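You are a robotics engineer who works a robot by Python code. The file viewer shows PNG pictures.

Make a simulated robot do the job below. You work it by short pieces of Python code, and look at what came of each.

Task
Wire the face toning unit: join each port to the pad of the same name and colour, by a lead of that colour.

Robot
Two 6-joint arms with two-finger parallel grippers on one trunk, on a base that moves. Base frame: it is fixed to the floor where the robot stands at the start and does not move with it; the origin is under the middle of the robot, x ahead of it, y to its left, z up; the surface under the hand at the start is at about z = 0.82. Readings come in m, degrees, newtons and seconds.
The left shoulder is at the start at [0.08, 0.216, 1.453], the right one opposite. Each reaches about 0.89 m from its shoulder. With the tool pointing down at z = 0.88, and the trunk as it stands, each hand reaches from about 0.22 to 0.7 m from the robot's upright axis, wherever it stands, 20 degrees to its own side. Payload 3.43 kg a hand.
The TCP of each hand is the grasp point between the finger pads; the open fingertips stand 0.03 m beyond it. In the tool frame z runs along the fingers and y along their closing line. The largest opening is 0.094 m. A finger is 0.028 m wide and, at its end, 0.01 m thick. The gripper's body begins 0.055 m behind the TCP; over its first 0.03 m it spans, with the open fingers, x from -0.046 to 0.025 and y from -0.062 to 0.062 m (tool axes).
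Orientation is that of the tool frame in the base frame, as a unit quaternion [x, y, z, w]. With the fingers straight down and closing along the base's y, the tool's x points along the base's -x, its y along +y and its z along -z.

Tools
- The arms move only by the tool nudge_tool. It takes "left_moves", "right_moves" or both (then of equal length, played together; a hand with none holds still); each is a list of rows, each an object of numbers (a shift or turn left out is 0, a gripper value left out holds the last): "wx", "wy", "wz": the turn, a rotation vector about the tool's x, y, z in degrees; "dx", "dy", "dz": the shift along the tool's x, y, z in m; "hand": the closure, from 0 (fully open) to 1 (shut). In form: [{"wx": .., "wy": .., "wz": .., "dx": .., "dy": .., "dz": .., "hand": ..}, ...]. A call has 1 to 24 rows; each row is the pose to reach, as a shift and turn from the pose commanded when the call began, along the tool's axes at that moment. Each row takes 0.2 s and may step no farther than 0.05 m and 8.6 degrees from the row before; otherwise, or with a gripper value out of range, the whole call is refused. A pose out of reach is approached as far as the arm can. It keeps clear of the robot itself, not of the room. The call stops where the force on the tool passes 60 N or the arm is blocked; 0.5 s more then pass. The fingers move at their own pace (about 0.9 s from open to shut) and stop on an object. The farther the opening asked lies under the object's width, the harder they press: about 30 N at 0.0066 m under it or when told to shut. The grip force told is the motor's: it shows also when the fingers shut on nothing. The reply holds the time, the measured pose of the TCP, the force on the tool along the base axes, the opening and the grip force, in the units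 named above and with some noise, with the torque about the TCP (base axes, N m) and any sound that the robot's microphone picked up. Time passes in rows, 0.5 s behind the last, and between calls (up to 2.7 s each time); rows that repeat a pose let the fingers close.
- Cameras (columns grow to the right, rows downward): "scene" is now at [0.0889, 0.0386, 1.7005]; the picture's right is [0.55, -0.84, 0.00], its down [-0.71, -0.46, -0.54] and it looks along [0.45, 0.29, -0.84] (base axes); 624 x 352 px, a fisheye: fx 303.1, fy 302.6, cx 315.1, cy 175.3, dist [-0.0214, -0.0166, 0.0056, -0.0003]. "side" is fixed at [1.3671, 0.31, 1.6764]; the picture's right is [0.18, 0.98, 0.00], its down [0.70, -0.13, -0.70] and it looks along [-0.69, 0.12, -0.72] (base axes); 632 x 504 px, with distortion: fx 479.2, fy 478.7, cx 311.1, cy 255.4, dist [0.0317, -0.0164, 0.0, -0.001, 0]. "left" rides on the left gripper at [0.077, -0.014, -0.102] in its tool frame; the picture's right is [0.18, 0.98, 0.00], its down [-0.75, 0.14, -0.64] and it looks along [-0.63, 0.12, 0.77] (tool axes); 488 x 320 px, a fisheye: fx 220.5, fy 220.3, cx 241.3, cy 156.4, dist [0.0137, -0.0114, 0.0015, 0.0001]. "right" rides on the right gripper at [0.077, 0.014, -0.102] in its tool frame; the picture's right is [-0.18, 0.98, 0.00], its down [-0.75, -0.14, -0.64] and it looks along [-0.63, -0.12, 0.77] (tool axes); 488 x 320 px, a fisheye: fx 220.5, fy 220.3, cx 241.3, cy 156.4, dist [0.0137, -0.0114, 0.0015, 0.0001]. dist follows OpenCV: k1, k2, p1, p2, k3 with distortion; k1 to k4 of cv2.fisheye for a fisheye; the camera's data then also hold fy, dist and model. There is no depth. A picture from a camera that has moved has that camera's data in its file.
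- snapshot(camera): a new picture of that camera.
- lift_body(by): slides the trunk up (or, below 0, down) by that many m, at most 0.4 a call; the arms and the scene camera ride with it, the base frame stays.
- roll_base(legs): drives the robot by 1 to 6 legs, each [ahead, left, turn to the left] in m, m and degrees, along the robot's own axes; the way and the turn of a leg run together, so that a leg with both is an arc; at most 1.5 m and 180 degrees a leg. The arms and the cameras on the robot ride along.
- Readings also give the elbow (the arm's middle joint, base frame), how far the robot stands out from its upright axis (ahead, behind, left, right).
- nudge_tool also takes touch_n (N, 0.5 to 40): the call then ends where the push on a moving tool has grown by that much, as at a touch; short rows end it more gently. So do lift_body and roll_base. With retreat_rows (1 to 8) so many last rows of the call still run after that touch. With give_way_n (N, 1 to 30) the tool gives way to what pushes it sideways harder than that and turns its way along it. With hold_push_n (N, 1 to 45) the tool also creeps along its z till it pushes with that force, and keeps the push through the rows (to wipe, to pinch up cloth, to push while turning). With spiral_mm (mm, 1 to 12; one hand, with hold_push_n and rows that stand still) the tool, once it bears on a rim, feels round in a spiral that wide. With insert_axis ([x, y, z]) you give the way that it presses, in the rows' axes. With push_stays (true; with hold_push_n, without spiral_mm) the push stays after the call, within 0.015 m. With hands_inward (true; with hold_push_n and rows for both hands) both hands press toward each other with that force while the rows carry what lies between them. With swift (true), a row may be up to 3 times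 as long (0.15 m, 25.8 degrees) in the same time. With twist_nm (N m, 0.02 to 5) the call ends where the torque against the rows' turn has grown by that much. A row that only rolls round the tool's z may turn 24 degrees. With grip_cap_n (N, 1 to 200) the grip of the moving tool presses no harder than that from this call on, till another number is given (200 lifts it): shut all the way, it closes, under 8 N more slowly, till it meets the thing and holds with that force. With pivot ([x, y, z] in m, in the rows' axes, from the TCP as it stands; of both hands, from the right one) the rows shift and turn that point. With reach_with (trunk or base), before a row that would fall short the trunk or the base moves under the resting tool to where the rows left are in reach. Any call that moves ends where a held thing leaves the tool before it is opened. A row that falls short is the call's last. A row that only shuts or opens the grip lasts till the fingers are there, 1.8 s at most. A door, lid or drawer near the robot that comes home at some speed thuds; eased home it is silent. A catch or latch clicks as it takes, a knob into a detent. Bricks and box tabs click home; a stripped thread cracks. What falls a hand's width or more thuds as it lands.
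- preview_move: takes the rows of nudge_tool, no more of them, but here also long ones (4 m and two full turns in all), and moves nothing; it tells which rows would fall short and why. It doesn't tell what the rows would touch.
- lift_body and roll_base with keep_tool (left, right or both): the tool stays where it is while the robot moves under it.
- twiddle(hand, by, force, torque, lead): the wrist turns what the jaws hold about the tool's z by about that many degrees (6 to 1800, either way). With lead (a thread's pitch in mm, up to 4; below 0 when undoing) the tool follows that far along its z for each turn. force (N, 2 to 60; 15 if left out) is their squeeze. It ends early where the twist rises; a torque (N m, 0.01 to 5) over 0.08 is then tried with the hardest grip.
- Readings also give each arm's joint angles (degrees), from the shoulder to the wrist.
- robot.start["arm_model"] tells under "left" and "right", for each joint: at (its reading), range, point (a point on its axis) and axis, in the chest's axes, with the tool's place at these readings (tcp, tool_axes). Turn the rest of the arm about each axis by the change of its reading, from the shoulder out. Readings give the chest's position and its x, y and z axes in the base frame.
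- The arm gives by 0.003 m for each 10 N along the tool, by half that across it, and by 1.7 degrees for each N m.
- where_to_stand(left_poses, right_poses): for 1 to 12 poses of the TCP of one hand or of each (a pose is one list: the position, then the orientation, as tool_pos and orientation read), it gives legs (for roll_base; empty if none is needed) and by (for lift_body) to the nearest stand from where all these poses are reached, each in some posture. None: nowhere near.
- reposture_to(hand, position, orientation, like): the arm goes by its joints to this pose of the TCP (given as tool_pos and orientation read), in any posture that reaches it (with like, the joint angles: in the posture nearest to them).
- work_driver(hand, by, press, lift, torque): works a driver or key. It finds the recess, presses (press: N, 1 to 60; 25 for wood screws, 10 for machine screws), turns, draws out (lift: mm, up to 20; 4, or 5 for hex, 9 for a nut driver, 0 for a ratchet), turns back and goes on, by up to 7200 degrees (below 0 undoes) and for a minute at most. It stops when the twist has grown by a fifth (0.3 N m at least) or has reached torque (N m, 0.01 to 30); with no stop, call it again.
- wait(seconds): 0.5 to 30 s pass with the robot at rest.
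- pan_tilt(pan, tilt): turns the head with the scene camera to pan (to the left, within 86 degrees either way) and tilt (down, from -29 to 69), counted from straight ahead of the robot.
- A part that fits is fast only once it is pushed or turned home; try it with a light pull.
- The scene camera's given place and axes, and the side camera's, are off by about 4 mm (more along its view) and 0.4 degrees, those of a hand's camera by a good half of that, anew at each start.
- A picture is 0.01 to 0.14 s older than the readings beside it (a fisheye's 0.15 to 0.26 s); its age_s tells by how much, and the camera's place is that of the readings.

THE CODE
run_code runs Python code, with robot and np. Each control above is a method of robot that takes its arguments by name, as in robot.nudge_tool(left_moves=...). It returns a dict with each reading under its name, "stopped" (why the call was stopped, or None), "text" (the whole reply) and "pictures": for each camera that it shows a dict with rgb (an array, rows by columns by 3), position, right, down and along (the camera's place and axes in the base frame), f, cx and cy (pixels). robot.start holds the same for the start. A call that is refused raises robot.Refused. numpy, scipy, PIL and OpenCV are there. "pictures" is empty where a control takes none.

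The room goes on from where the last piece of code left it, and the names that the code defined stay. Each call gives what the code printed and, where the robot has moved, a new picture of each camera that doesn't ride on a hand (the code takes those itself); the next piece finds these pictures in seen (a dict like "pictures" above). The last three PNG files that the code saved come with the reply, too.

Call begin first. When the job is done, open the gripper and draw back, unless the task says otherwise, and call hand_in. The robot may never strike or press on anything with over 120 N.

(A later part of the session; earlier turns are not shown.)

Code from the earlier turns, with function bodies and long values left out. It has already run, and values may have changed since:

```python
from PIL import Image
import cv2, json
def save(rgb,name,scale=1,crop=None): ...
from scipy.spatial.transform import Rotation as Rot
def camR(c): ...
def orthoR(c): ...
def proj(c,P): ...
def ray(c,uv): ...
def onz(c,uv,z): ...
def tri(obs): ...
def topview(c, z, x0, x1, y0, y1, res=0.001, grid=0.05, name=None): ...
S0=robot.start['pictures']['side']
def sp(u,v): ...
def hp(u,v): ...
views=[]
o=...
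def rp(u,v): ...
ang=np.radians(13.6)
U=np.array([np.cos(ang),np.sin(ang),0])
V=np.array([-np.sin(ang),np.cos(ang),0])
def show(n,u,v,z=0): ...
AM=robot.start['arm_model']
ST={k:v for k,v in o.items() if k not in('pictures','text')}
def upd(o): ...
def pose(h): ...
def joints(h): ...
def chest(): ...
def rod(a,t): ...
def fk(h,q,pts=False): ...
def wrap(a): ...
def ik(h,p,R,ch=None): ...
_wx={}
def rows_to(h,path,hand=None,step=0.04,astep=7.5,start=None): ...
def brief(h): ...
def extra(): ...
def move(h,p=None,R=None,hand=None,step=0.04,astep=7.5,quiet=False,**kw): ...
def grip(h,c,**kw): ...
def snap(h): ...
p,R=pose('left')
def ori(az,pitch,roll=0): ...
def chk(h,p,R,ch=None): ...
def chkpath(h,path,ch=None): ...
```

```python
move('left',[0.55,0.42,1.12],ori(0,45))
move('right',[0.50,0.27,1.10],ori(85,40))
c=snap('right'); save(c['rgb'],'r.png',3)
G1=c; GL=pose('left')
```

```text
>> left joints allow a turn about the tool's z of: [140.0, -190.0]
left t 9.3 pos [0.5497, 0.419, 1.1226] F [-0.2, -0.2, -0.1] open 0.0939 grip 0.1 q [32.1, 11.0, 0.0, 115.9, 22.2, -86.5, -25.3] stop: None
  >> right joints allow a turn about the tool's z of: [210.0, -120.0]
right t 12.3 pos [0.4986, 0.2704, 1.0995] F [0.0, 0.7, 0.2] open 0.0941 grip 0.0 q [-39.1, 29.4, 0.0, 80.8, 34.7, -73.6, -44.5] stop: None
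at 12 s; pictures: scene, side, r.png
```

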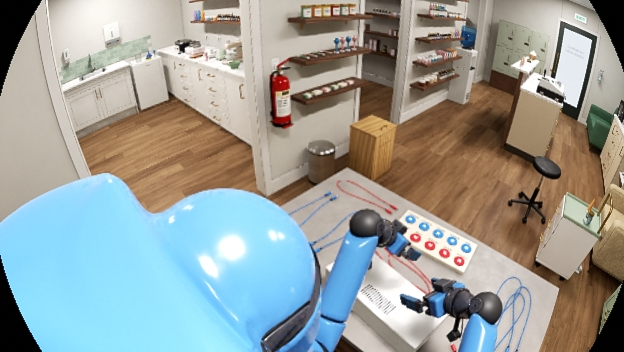

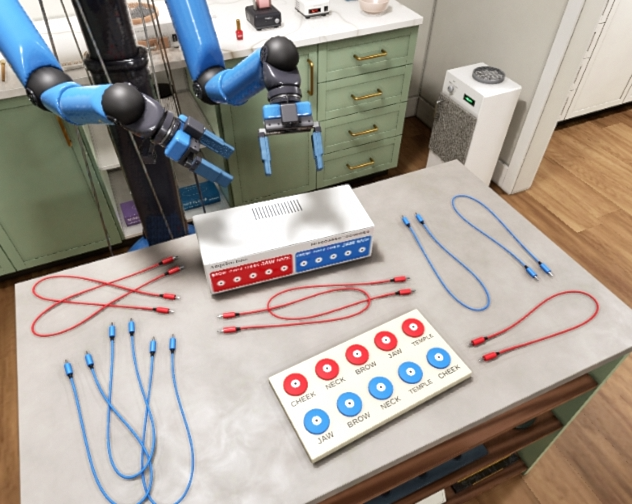

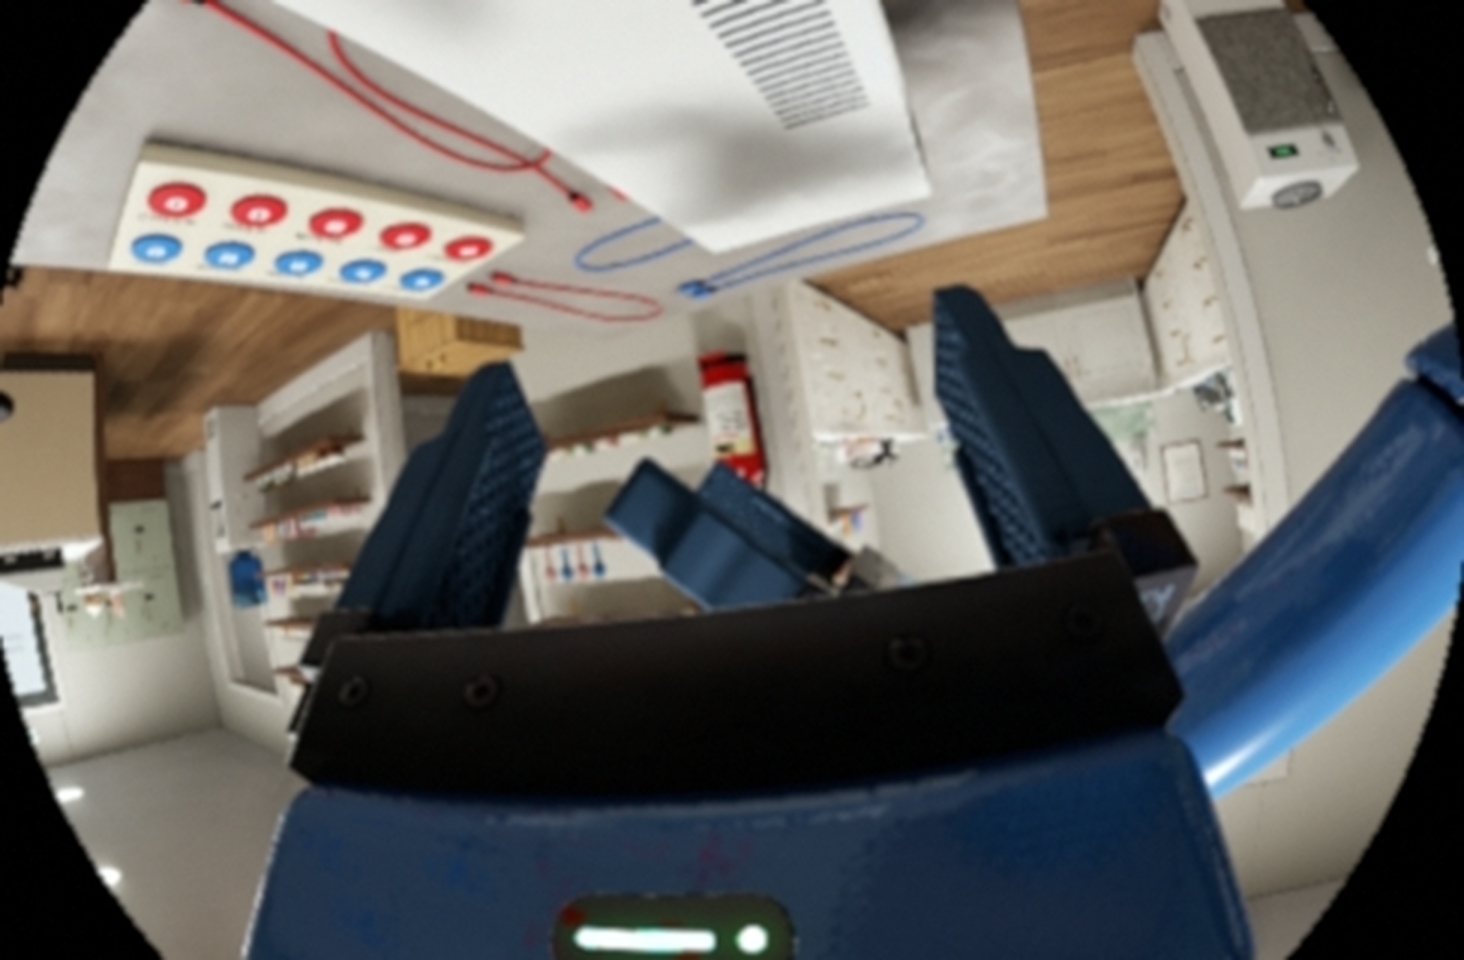

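```python
move('right',[0.50,0.27,1.19],ori(85,50))
c=snap('right'); save(c['rgb'],'r.png',3)
def planeview(c,o,a,b,a0,a1,b0,b1,res,grid=0.01,name=None,lab=1000):
    A,B=np.meshgrid(np.arange(a0,a1,res),np.arange(b0,b1,res))
    P=np.array(o)+A[...,None]*np.array(a)+B[...,None]*np.array(b); uv=proj(c,P).astype(np.float32)
    im=np.ascontiguousarray(cv2.remap(c['rgb'],uv[...,0],uv[...,1],cv2.INTER_CUBIC))
    if grid:
        ov=im.copy()
        for x in np.arange(np.ceil(b0/grid-1e-9)*grid,b1,grid):
            i=int(round((x-b0)/res)); cv2.line(ov,(0,i),(im.shape[1],i),(0,200,0),1)
            for I in(im,ov): cv2.putText(I,'%d'%round(x*lab),(2,i-2),0,0.4,(255,255,0),1)
        for y in np.arange(np.ceil(a0/grid-1e-9)*grid,a1,grid):
            j=int(round((y-a0)/res)); cv2.line(ov,(j,0),(j,im.shape[0]),(0,200,0),1)
            for I in(im,ov): cv2.putText(I,'%d'%round(y*lab),(j+2,12),0,0.4,(255,255,0),1)
        im=cv2.addWeighted(im,0.7,ov,0.3,0)
    if name: Image.fromarray(im).save(name)
    return im
p,R=pose('left')
planeview(c,p-R[:,1]*0.052,R[:,2],R[:,0],-0.24,0.05,-0.08,0.12,0.00025,name='prof.png');
```

```text
>> right joints allow a turn about the tool's z of: [200.0, -130.0]
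right t 13.3 pos [0.5007, 0.2698, 1.1891] F [0.3, 0.3, -0.4] open 0.0941 grip 0.1 q [-40.7, 39.6, 0.0, 84.9, 27.0, -93.3, -35.1] stop: None
at 13 s; pictures: scene, side, r.png, prof.png
```

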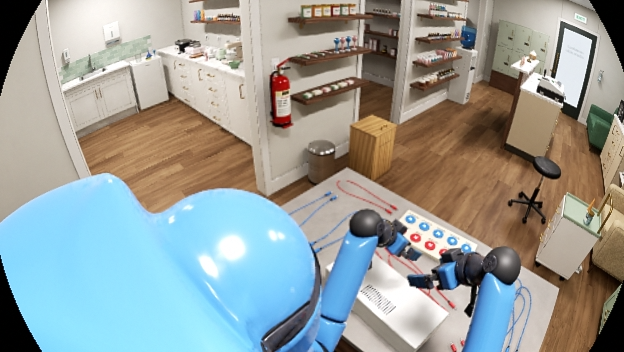

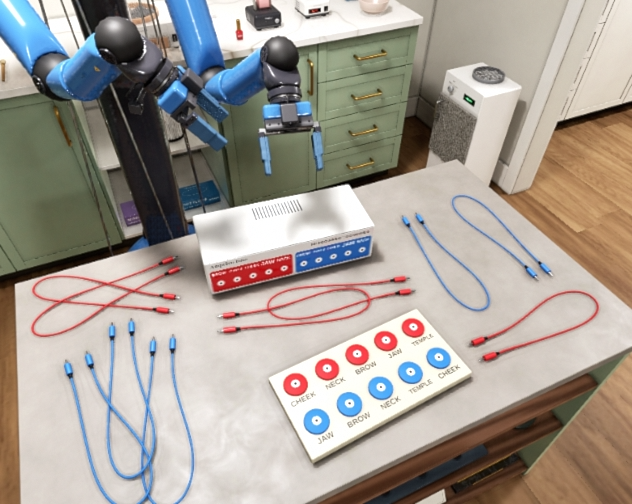

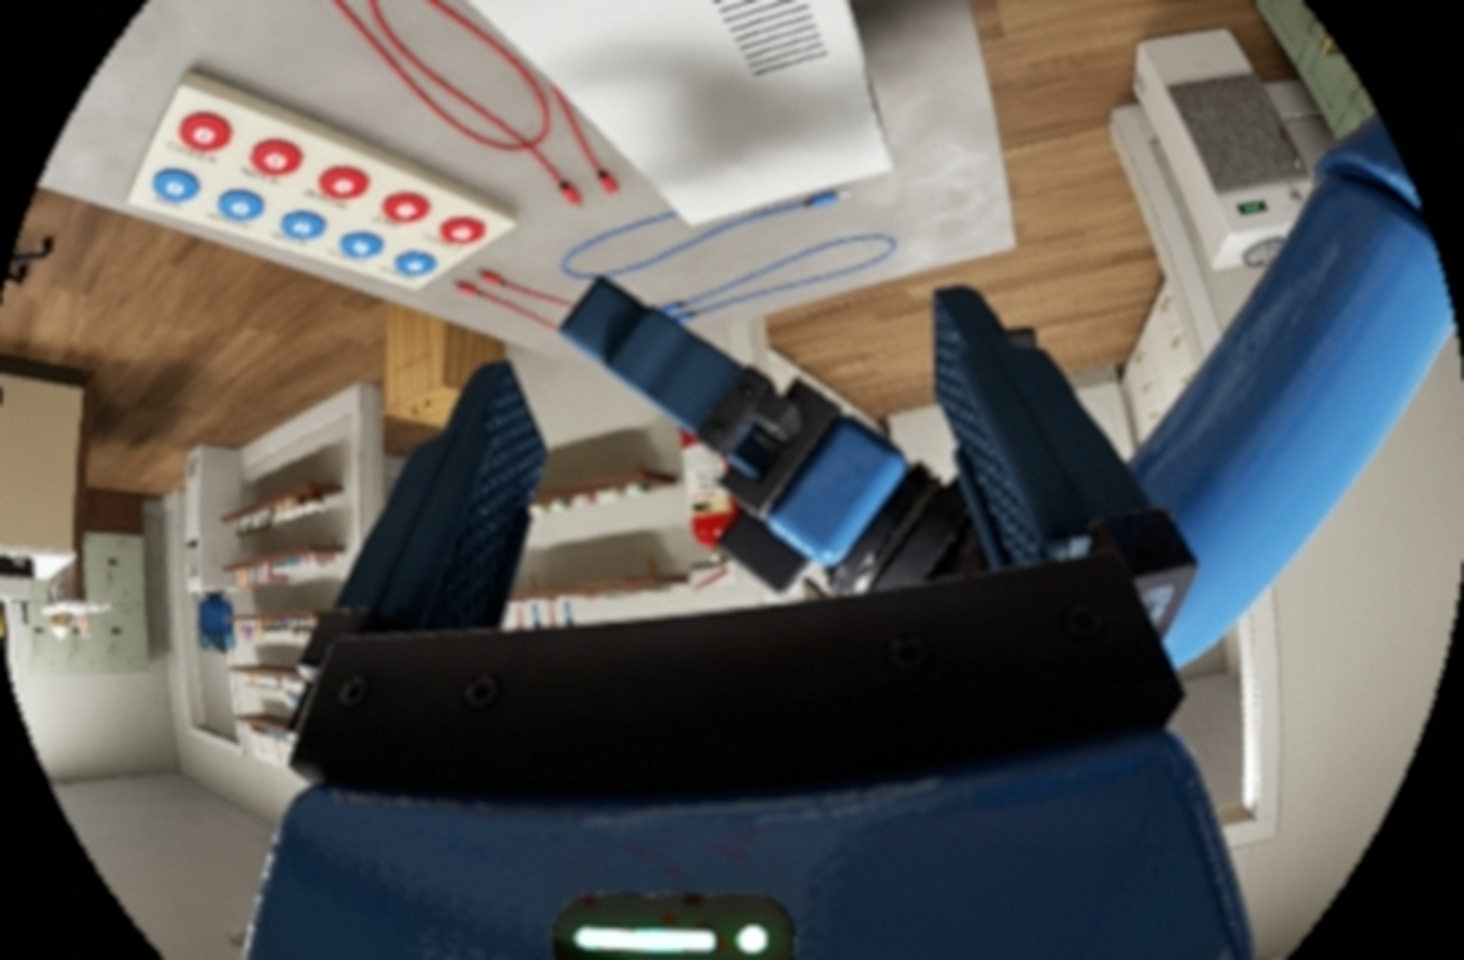

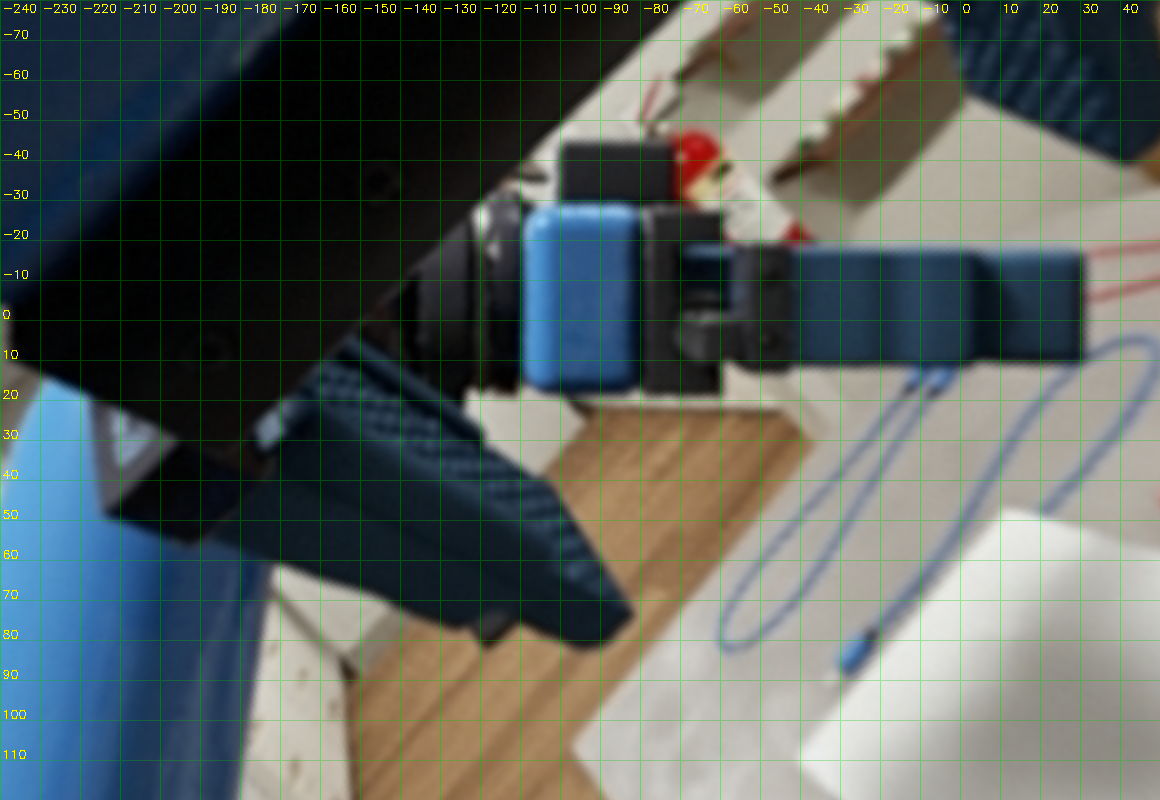

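```python
move('right',[0.50,-0.05,1.15],ori(20,50))
for h,s in(('left',1),('right',-1)):
    print(chk(h,[0.40,0.2*s,1.05],ori(0,65)))
    move(h,[0.40,0.2*s,1.05],ori(0,65))
print(ST['text'])
upd(robot.pan_tilt(pan=0,tilt=69))
```

```text
>> right joints allow a turn about the tool's z of: [170.0, -170.0]
right t 15.7 pos [0.5012, -0.05, 1.1522] F [-0.1, -0.2, 0.1] open 0.0941 grip 0.0 q [-22.1, 7.2, 0.0, 130.9, -1.5, -98.3, 1.5] stop: None
(np.float64(9.8), array([ -4., -14.,   0., 137.,  -2., -98.,   3.]))
  >> left joints allow a turn about the tool's z of: [170.0, -160.0]
left t 17.6 pos [0.3989, 0.2003, 1.0503] F [0.5, -0.3, -0.6] open 0.0939 grip 0.0 q [-4.0, -14.2, 0.0, 137.4, -1.9, -98.4, 3.2] stop: None
(np.float64(9.7), array([ -4., -14.,   0., 137.,  -2., -98.,   3.]))
  >> right joints allow a turn about the tool's z of: [170.0, -170.0]
right t 19.3 pos [0.3997, -0.2011, 1.0501] F [-1.0, 0.6, -0.1] open 0.0941 grip 0.0 q [-3.4, -14.0, 0.0, 137.2, -1.3, -98.3, 2.8] stop: None
time_s: 19.3
left_tool_pos: [0.3985, 0.2004, 1.0507]
left_orientation: [0.001, 0.976, 0.001, 0.216]
left_wrist_force: [0.8, -0.7, 0.3]
left_moment: [0.0, -0.01, 0.01]
left_opening: 0.0939
left_gripper_force: 0.0
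left_joint angles: [-3.8, -14.1, 0.0, 137.4, -1.7, -98.4, 3.1]
left_elbow: [0.026, 0.2208, 1.0934]
right_tool_pos: [0.3997, -0.2011, 1.0501]
right_orientation: [0.0, 0.977, 0.001, 0.214]
right_wrist_force: [-1.0, 0.6, -0.1]
right_moment: [0.01, 0.04, 0.0]
right_opening: 0.0941
right_gripper_force: 0.0
right_joint angles: [-3.4, -14.0, 0.0, 137.2, -1.3, -98.3, 2.8]
right_elbow: [0.0298, -0.2218, 1.0941]
right joints allow a turn about the tool's z of: [170.0, -170.0]
trunk travel left (down, up): [-0.785, 0.055]
robot x, y, heading: [0.0014, 0.0011, -0.2]
stands out: [0.426, 0.332, 0.304, 0.305]
chest position: [-0.0002, 0.0008, 1.4528]
chest axes: [[1.0, 0.0, 0.0001], [0.0, 1.0, 0.0001], [-0.0001, -0.0001, 1.0]]
head pan, tilt: [59.9, 35.0]
at 21 s; pictures: scene, side
```

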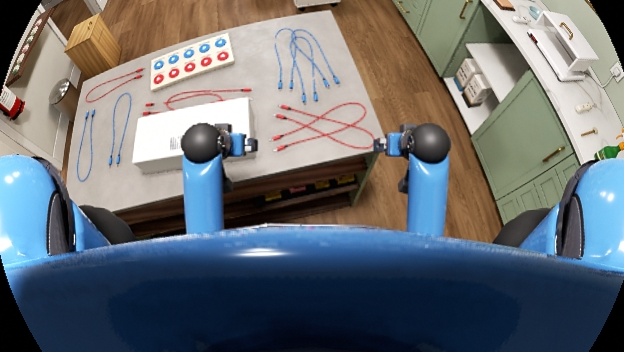

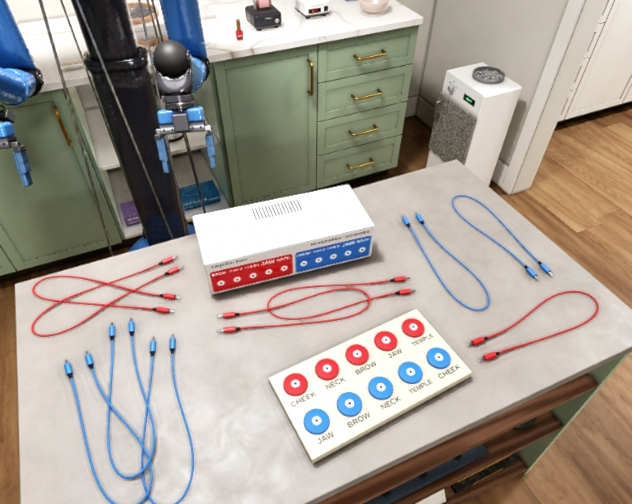

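```python
chkpath('right',[([0.33,-0.28,0.92],ori(70,90))])
move('right',[0.33,-0.28,0.92],ori(70,90))
c=snap('right'); save(c['rgb'],'r.png',2.5); B1=c
print(ST['stands out'])
```

```text
(np.float64(12.8), array([  3., -15.,   0., 134.,   3., -99., -16.]))
(np.float64(14.2), array([   7.,  -15.,    0.,  131.,    6., -101.,  -34.]))
(np.float64(12.8), array([  11.,  -15.,    0.,  127.,    6., -102.,  -52.]))
(np.float64(12.1), array([  13.,  -15.,    0.,  122.,    4., -103.,  -69.]))
(np.float64(12.7), array([  15.,  -15.,    0.,  118.,   -0., -102.,  -85.]))
  >> right joints allow a turn about the tool's z of: [250.0, -80.0]
right t 23.4 pos [0.3292, -0.2787, 0.9185] F [0.3, -0.2, 0.9] open 0.0941 grip 0.1 q [14.5, -15.6, 0.0, 117.6, 0.3, -101.8, -84.3] stop: None
[0.425, 0.332, 0.304, 0.374]
at 23 s; pictures: scene, side, r.png
```

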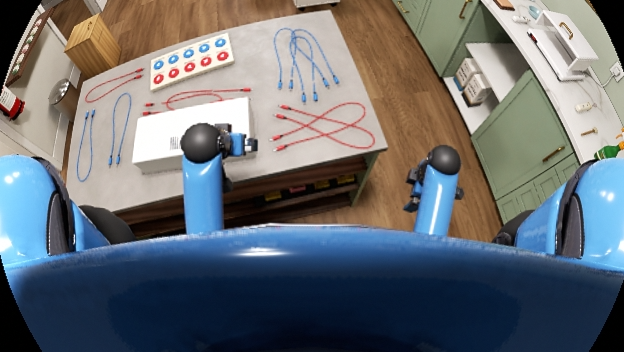

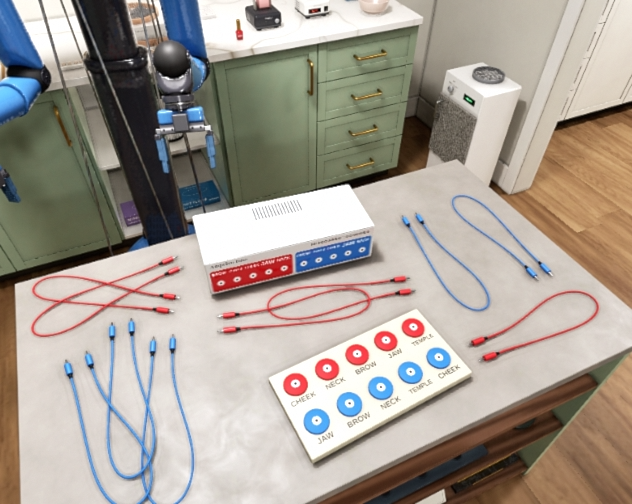

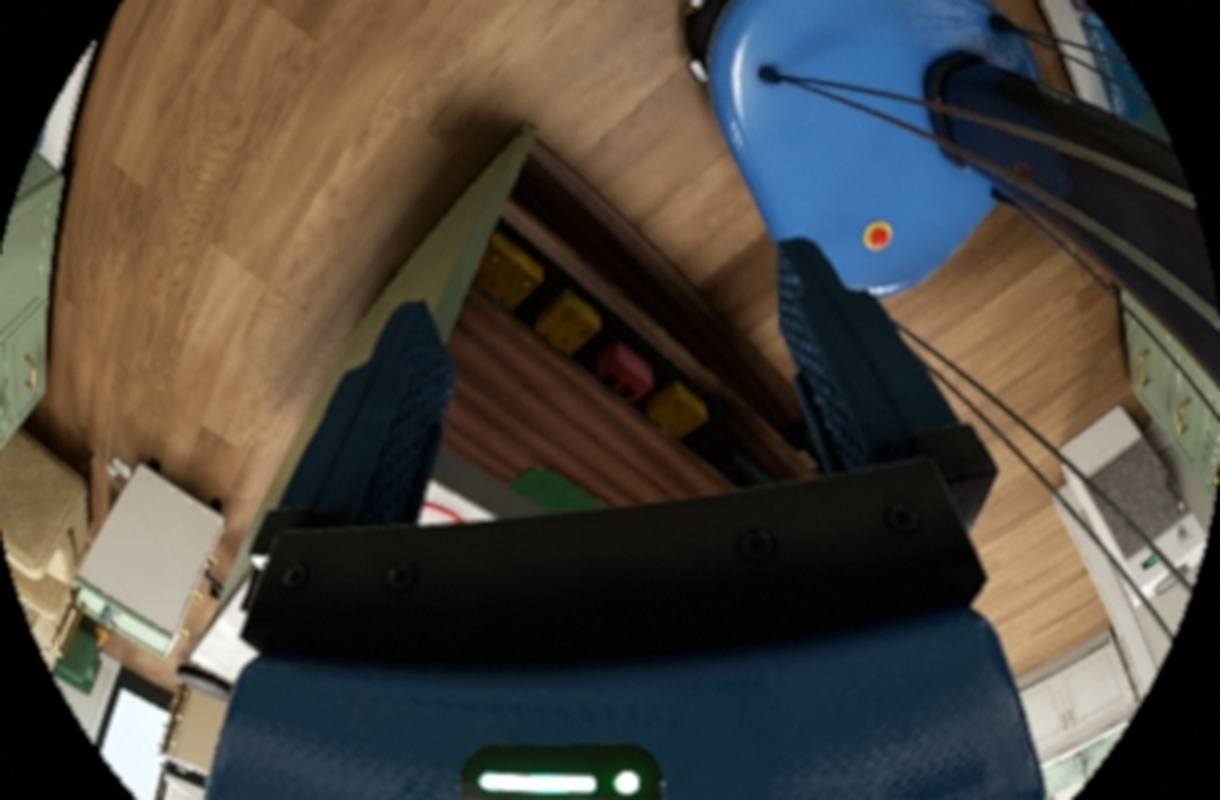

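```python
move('right',[0.30,-0.30,0.90],ori(110,90))
c=snap('right'); save(c['rgb'],'r.png',2.5); B2=c
a=topview(B1,0.15,-0.45,0.6,-0.5,0.5,0.0015,0.1); b=topview(B2,0.15,-0.45,0.6,-0.5,0.5,0.0015,0.1)
save(np.hstack([a,b]),'base.png')
```

```text
>> right joints allow a turn about the tool's z of: [300.0, -40.0]
right t 25.0 pos [0.3004, -0.3007, 0.8997] F [0.5, 0.8, 0.3] open 0.0941 grip 0.1 q [21.1, -19.2, 0.0, 117.1, 0.0, -97.7, -131.1] stop: None
at 25 s; pictures: scene, side, r.png, base.png
```

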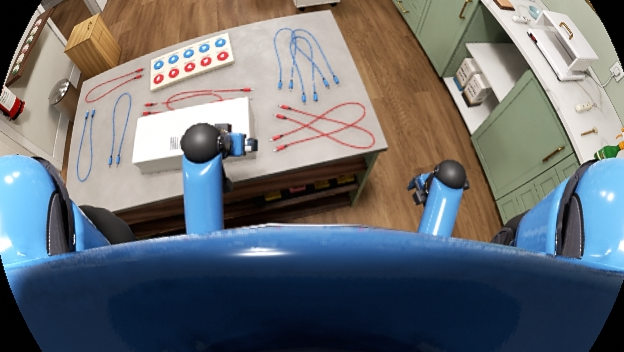

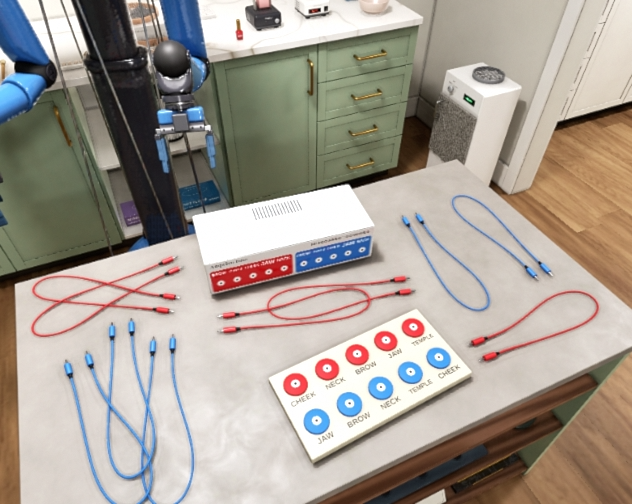

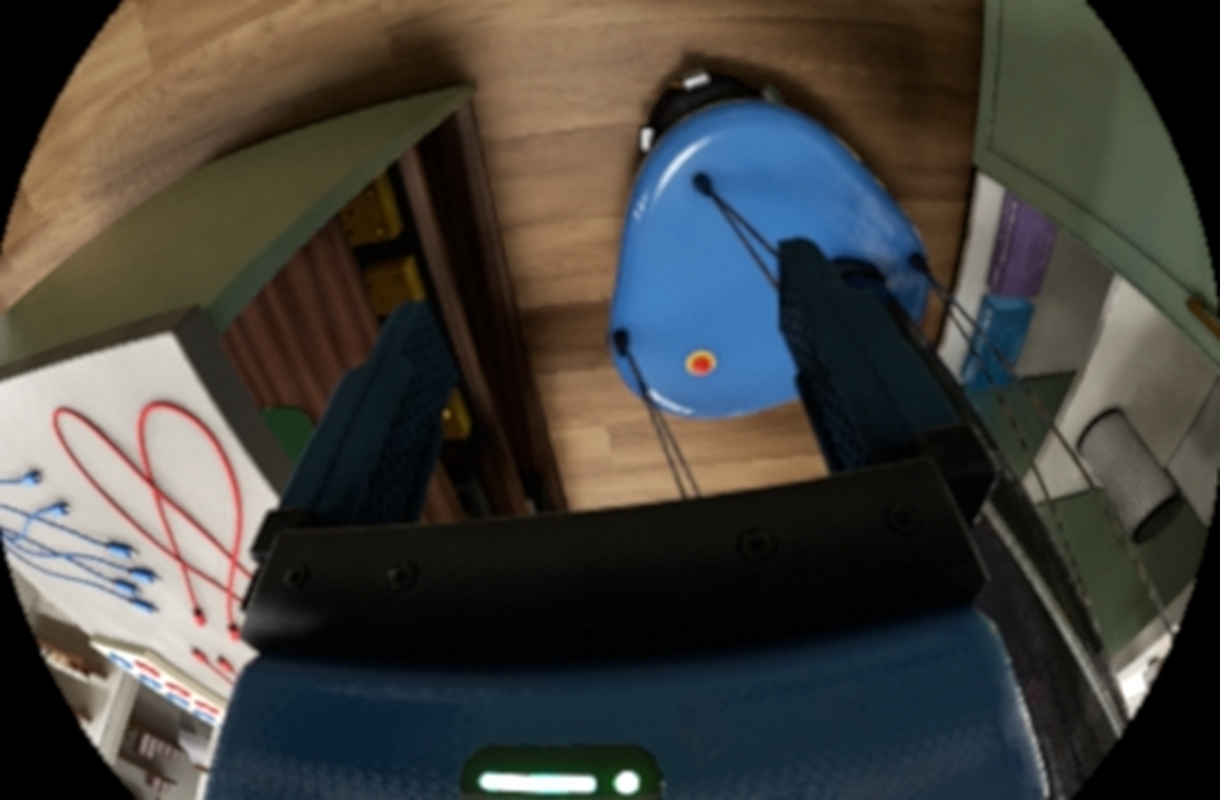

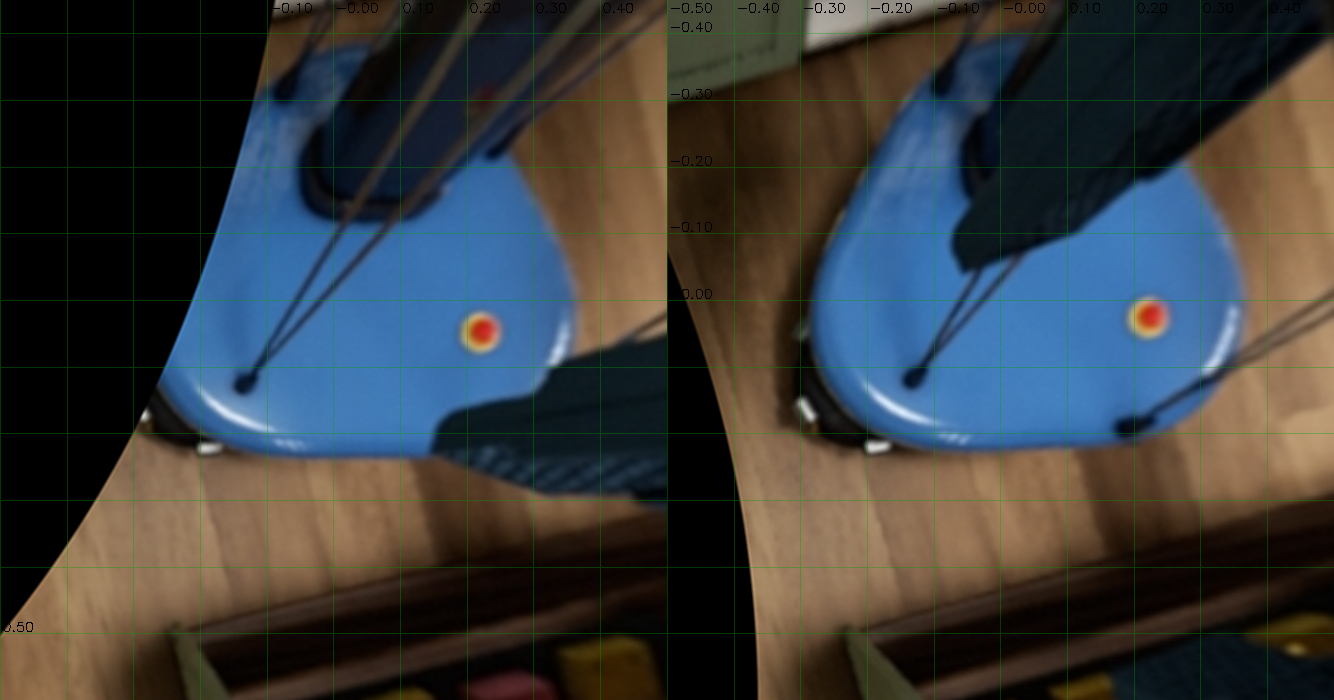

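```python
move('right',[0.40,-0.2,1.05],ori(0,65))
def uv2(u,v,z=0): return U*u+V*v+np.array([0,0,z])
def touv(p): return np.array([p@U,p@V,p[2]])
def basepose():
    cp,cR=chest(); t=touv(cp); return t[0],t[1],wrap(np.degrees(np.arctan2(cR[1,0],cR[0,0]))-13.6)
def drive(u,v,hd,**kw):
    """straight line in the table frame, turn first/along as given"""
    u0,v0,h0=basepose(); dh=wrap(hd-h0); a=np.radians(h0); d=np.array([u-u0,v-v0])
    loc=np.array([[np.cos(a),np.sin(a)],[-np.sin(a),np.cos(a)]])@d
    t=np.radians(dh)
    if abs(t)>1e-3:   # twist that ends at loc
        A=np.array([[np.sin(t),-(1-np.cos(t))],[1-np.cos(t),np.sin(t)]])/t; loc=np.linalg.solve(A,loc)
    upd(robot.roll_base(legs=[[float(loc[0]),float(loc[1]),float(dh)]],**kw)); extra()
    print('base',np.round(basepose(),3),'odo',ST['robot x, y, heading'],'chest',ST['chest position'],'stop',ST['stopped'])
drive(0.0,0.0,0)
drive(0.0,0.7,0)
upd(robot.pan_tilt(pan=40,tilt=50))
```

```text
>> right joints allow a turn about the tool's z of: [160.0, -170.0]
right t 28.5 pos [0.3997, -0.2003, 1.0515] F [-1.0, -0.7, -0.3] open 0.0941 grip 0.1 q [-3.6, -14.0, 0.0, 137.4, -1.4, -98.3, 3.0] stop: None
base [0.    0.001 0.115] odo [-0.0046, -0.0011, 13.7] chest [-0.0002, 0.0011, 1.4528] stop None
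base [-0.001  0.706  0.039] odo [-0.1691, 0.6853, 13.6] chest [-0.1666, 0.6856, 1.453] stop None
at 36 s; pictures: scene, side
```

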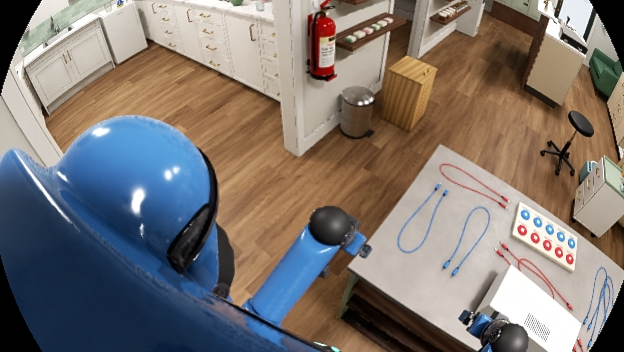

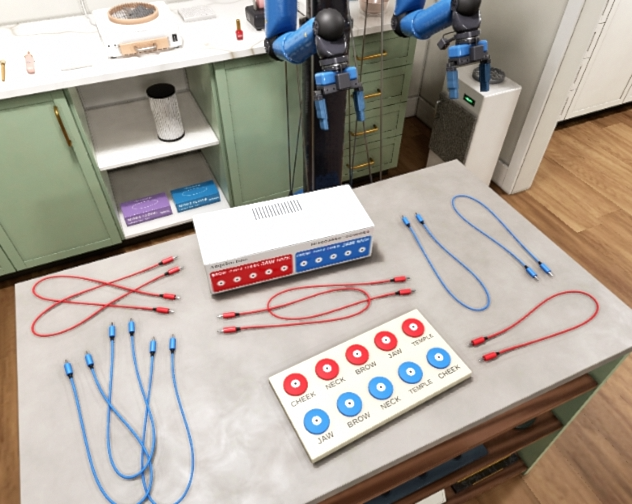

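```python
c=seen['scene']
for n,uv,z in [('bin',(352,139),0),('bin pedal',(366,136),0),('hamper',(404,131),0),('hamper',(383,121),0),('wall',(300,156),0),('tbl',(441,145),.82),('tbl',(348,267),.82)]:
    print(n,touv(onz(c,uv,z)))
print(touv(onz(seen['side'],(508,194),0)),touv(onz(seen['side'],(490,186),0)))
drive(0.05,1.30,0)
upd(robot.pan_tilt(pan=0,tilt=50))
```

```text
bin [1.6819 1.6943 0.    ]
bin pedal [1.7906 1.6256 0.    ]
hamper [2.0748 1.4048 0.    ]
hamper [2.0636 1.6182 0.    ]
wall [ 1.2603  1.8926 -0.    ]
tbl [1.1607 0.9157 0.82  ]
tbl [0.4374 0.9144 0.82  ]
[-0.0898  1.8307  0.    ] [-0.1887  1.7862  0.    ]
  >> stops so far: 1 | stopped in leg 1: the robot was blocked (the scanner: something stands in the base's way); the commanded pose is now the measured one
base [0.047 1.292 0.257] odo [-0.258, 1.2671, 13.9] chest [-0.2577, 1.2665, 1.4526] stop stopped in leg 1: the robot was blocked (the scanner: something stands in the base's way); the commanded pose is now the measured one
at 45 s; pictures: scene, side
```

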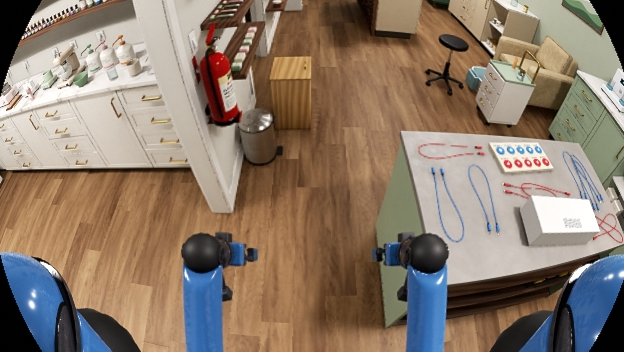

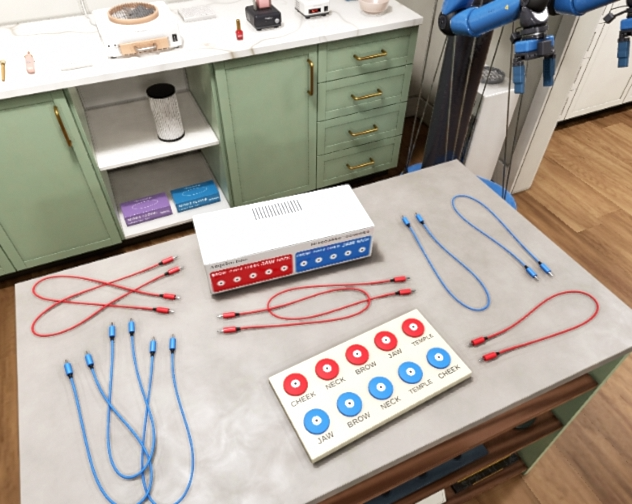

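```python
drive(1.0,1.29,0)
if not ST['stopped']: drive(1.52,1.25,0)
upd(robot.pan_tilt(pan=-50,tilt=45))
```

```text
>> stops so far: 1
base [1.004 1.293 0.21 ] odo [0.6695, 1.4965, 13.8] chest [0.6715, 1.4924, 1.4525] stop None
  >> stops so far: 1
base [1.522 1.251 0.168] odo [1.1876, 1.5743, 13.7] chest [1.1853, 1.5734, 1.4537] stop None
at 59 s; pictures: scene, side
```

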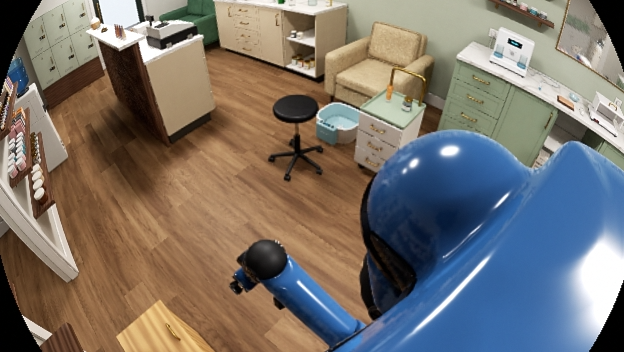

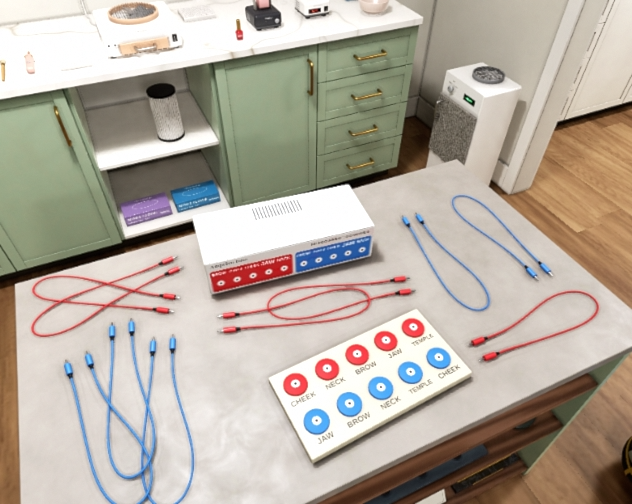

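```python
drive(1.66,1.0,0)
if not ST['stopped']: drive(1.72,0.3,0)
if not ST['stopped']: drive(1.72,0.3,-179)
upd(robot.pan_tilt(pan=0,tilt=50))
```

```text
>> stops so far: 1
base [ 1.662  1.    -0.132] odo [1.3788, 1.3609, 13.3] chest [1.3803, 1.3625, 1.4536] stop None
  >> stops so far: 1
base [ 1.718  0.306 -0.303] odo [1.5985, 0.7059, 13.3] chest [1.5974, 0.7014, 1.4526] stop None
  >> stops so far: 1
base [   1.719    0.302 -179.548] odo [1.6021, 0.696, -166.0] chest [1.5999, 0.6982, 1.4528] stop None
at 75 s; pictures: scene, side
```

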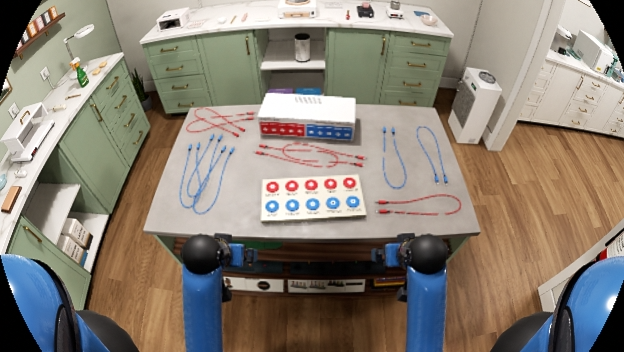

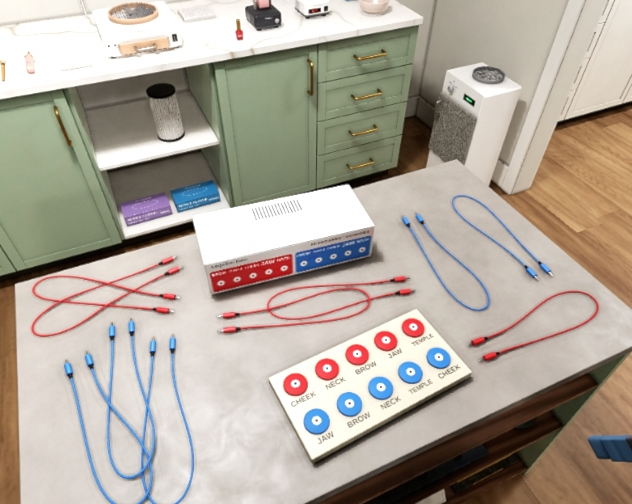

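```python
c=seen['scene']
for uv in [(144,231),(480,231),(312,240)]: print(touv(onz(c,uv,.82)))
drive(1.47,0.28,180)
upd(robot.lift_body(by=-0.12)); print(ST['chest position'])
def oriT(az,pitch,roll=0): return ori(az+13.6,pitch,roll)
print(touv(np.array([0.635,0.235,0.86])),touv(np.array([0.59,0.58,0.86])))
chkpath('left',[(uv2(0.76,0.16,0.93),oriT(174,55))])
```

```text
[ 1.1432 -0.3432  0.82  ]
[1.1309 0.9099 0.82  ]
[1.1442 0.2874 0.82  ]
  >> stops so far: 1
base [   1.469    0.279 -179.885] odo [1.3621, 0.6138, -166.2] chest [1.3621, 0.6165, 1.4527] stop None
[1.3627, 0.6167, 1.3321]
[0.6725 0.0791 0.86  ] [0.7098 0.425  0.86  ]
(np.float64(18.3), array([ -6.,  -5.,   0., 129.,  -2., -97.,   4.]))
(np.float64(21.9), array([ -7.,   3.,   0., 119.,  -2., -93.,   4.]))
(np.float64(27.0), array([ -8.,  12.,   0., 107.,  -2., -88.,   4.]))
(np.float64(33.4), array([ -9.,  20.,   0.,  95.,  -2., -82.,   4.]))
(np.float64(41.5), array([ -9.,  29.,   0.,  80.,  -2., -73.,   3.]))
at 81 s; pictures: scene, side
```

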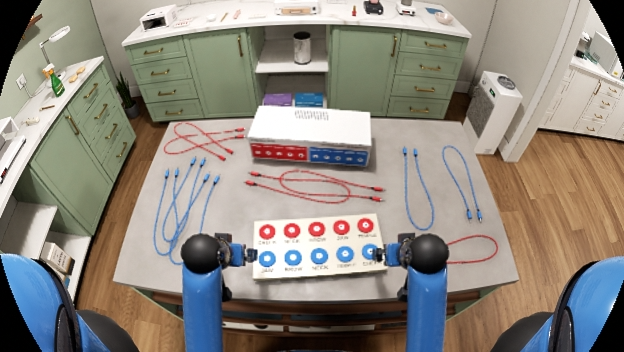

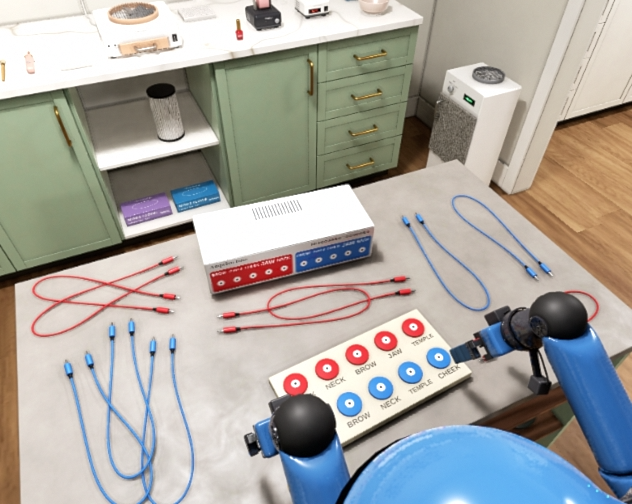

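```python
SV=[]
def look(h,u,v,z,az,pitch,roll=0,keep=True):
    p,R=uv2(u,v,z),oriT(az,pitch,roll); k=chk(h,p,R)
    if k is None or k[0]<1: print('bad',k); return None
    move(h,p,R,quiet=True); return shot(h,keep)
def shot(h,keep=False):
    upd(robot.wait(seconds=0.5)); c=snap(h); c['tp'],c['tR']=pose(h); c['hand']=h; c['base']=basepose(); c['q']=joints(h)
    if keep: SV.append(c)
    return c
c=look('left',0.76,0.16,0.94,174,55); save(c['rgb'],'a.png',3)
c=look('left',0.745,0.16,0.90,174,55); save(c['rgb'],'b.png',3)
print(c['position'],c['tp'],c['tR'].T@(c['position']-c['tp']),c['tR'].T@camR(c))
```

```text
[0.8022 0.3611 0.9398] [0.6845 0.3297 0.9003] [ 0.0765 -0.0156 -0.1015] [[ 0.1835 -0.7536 -0.6312]
 [ 0.983   0.1404  0.118 ]
 [-0.0004 -0.6422  0.7666]]
at 85 s; pictures: scene, side, a.png, b.png
```

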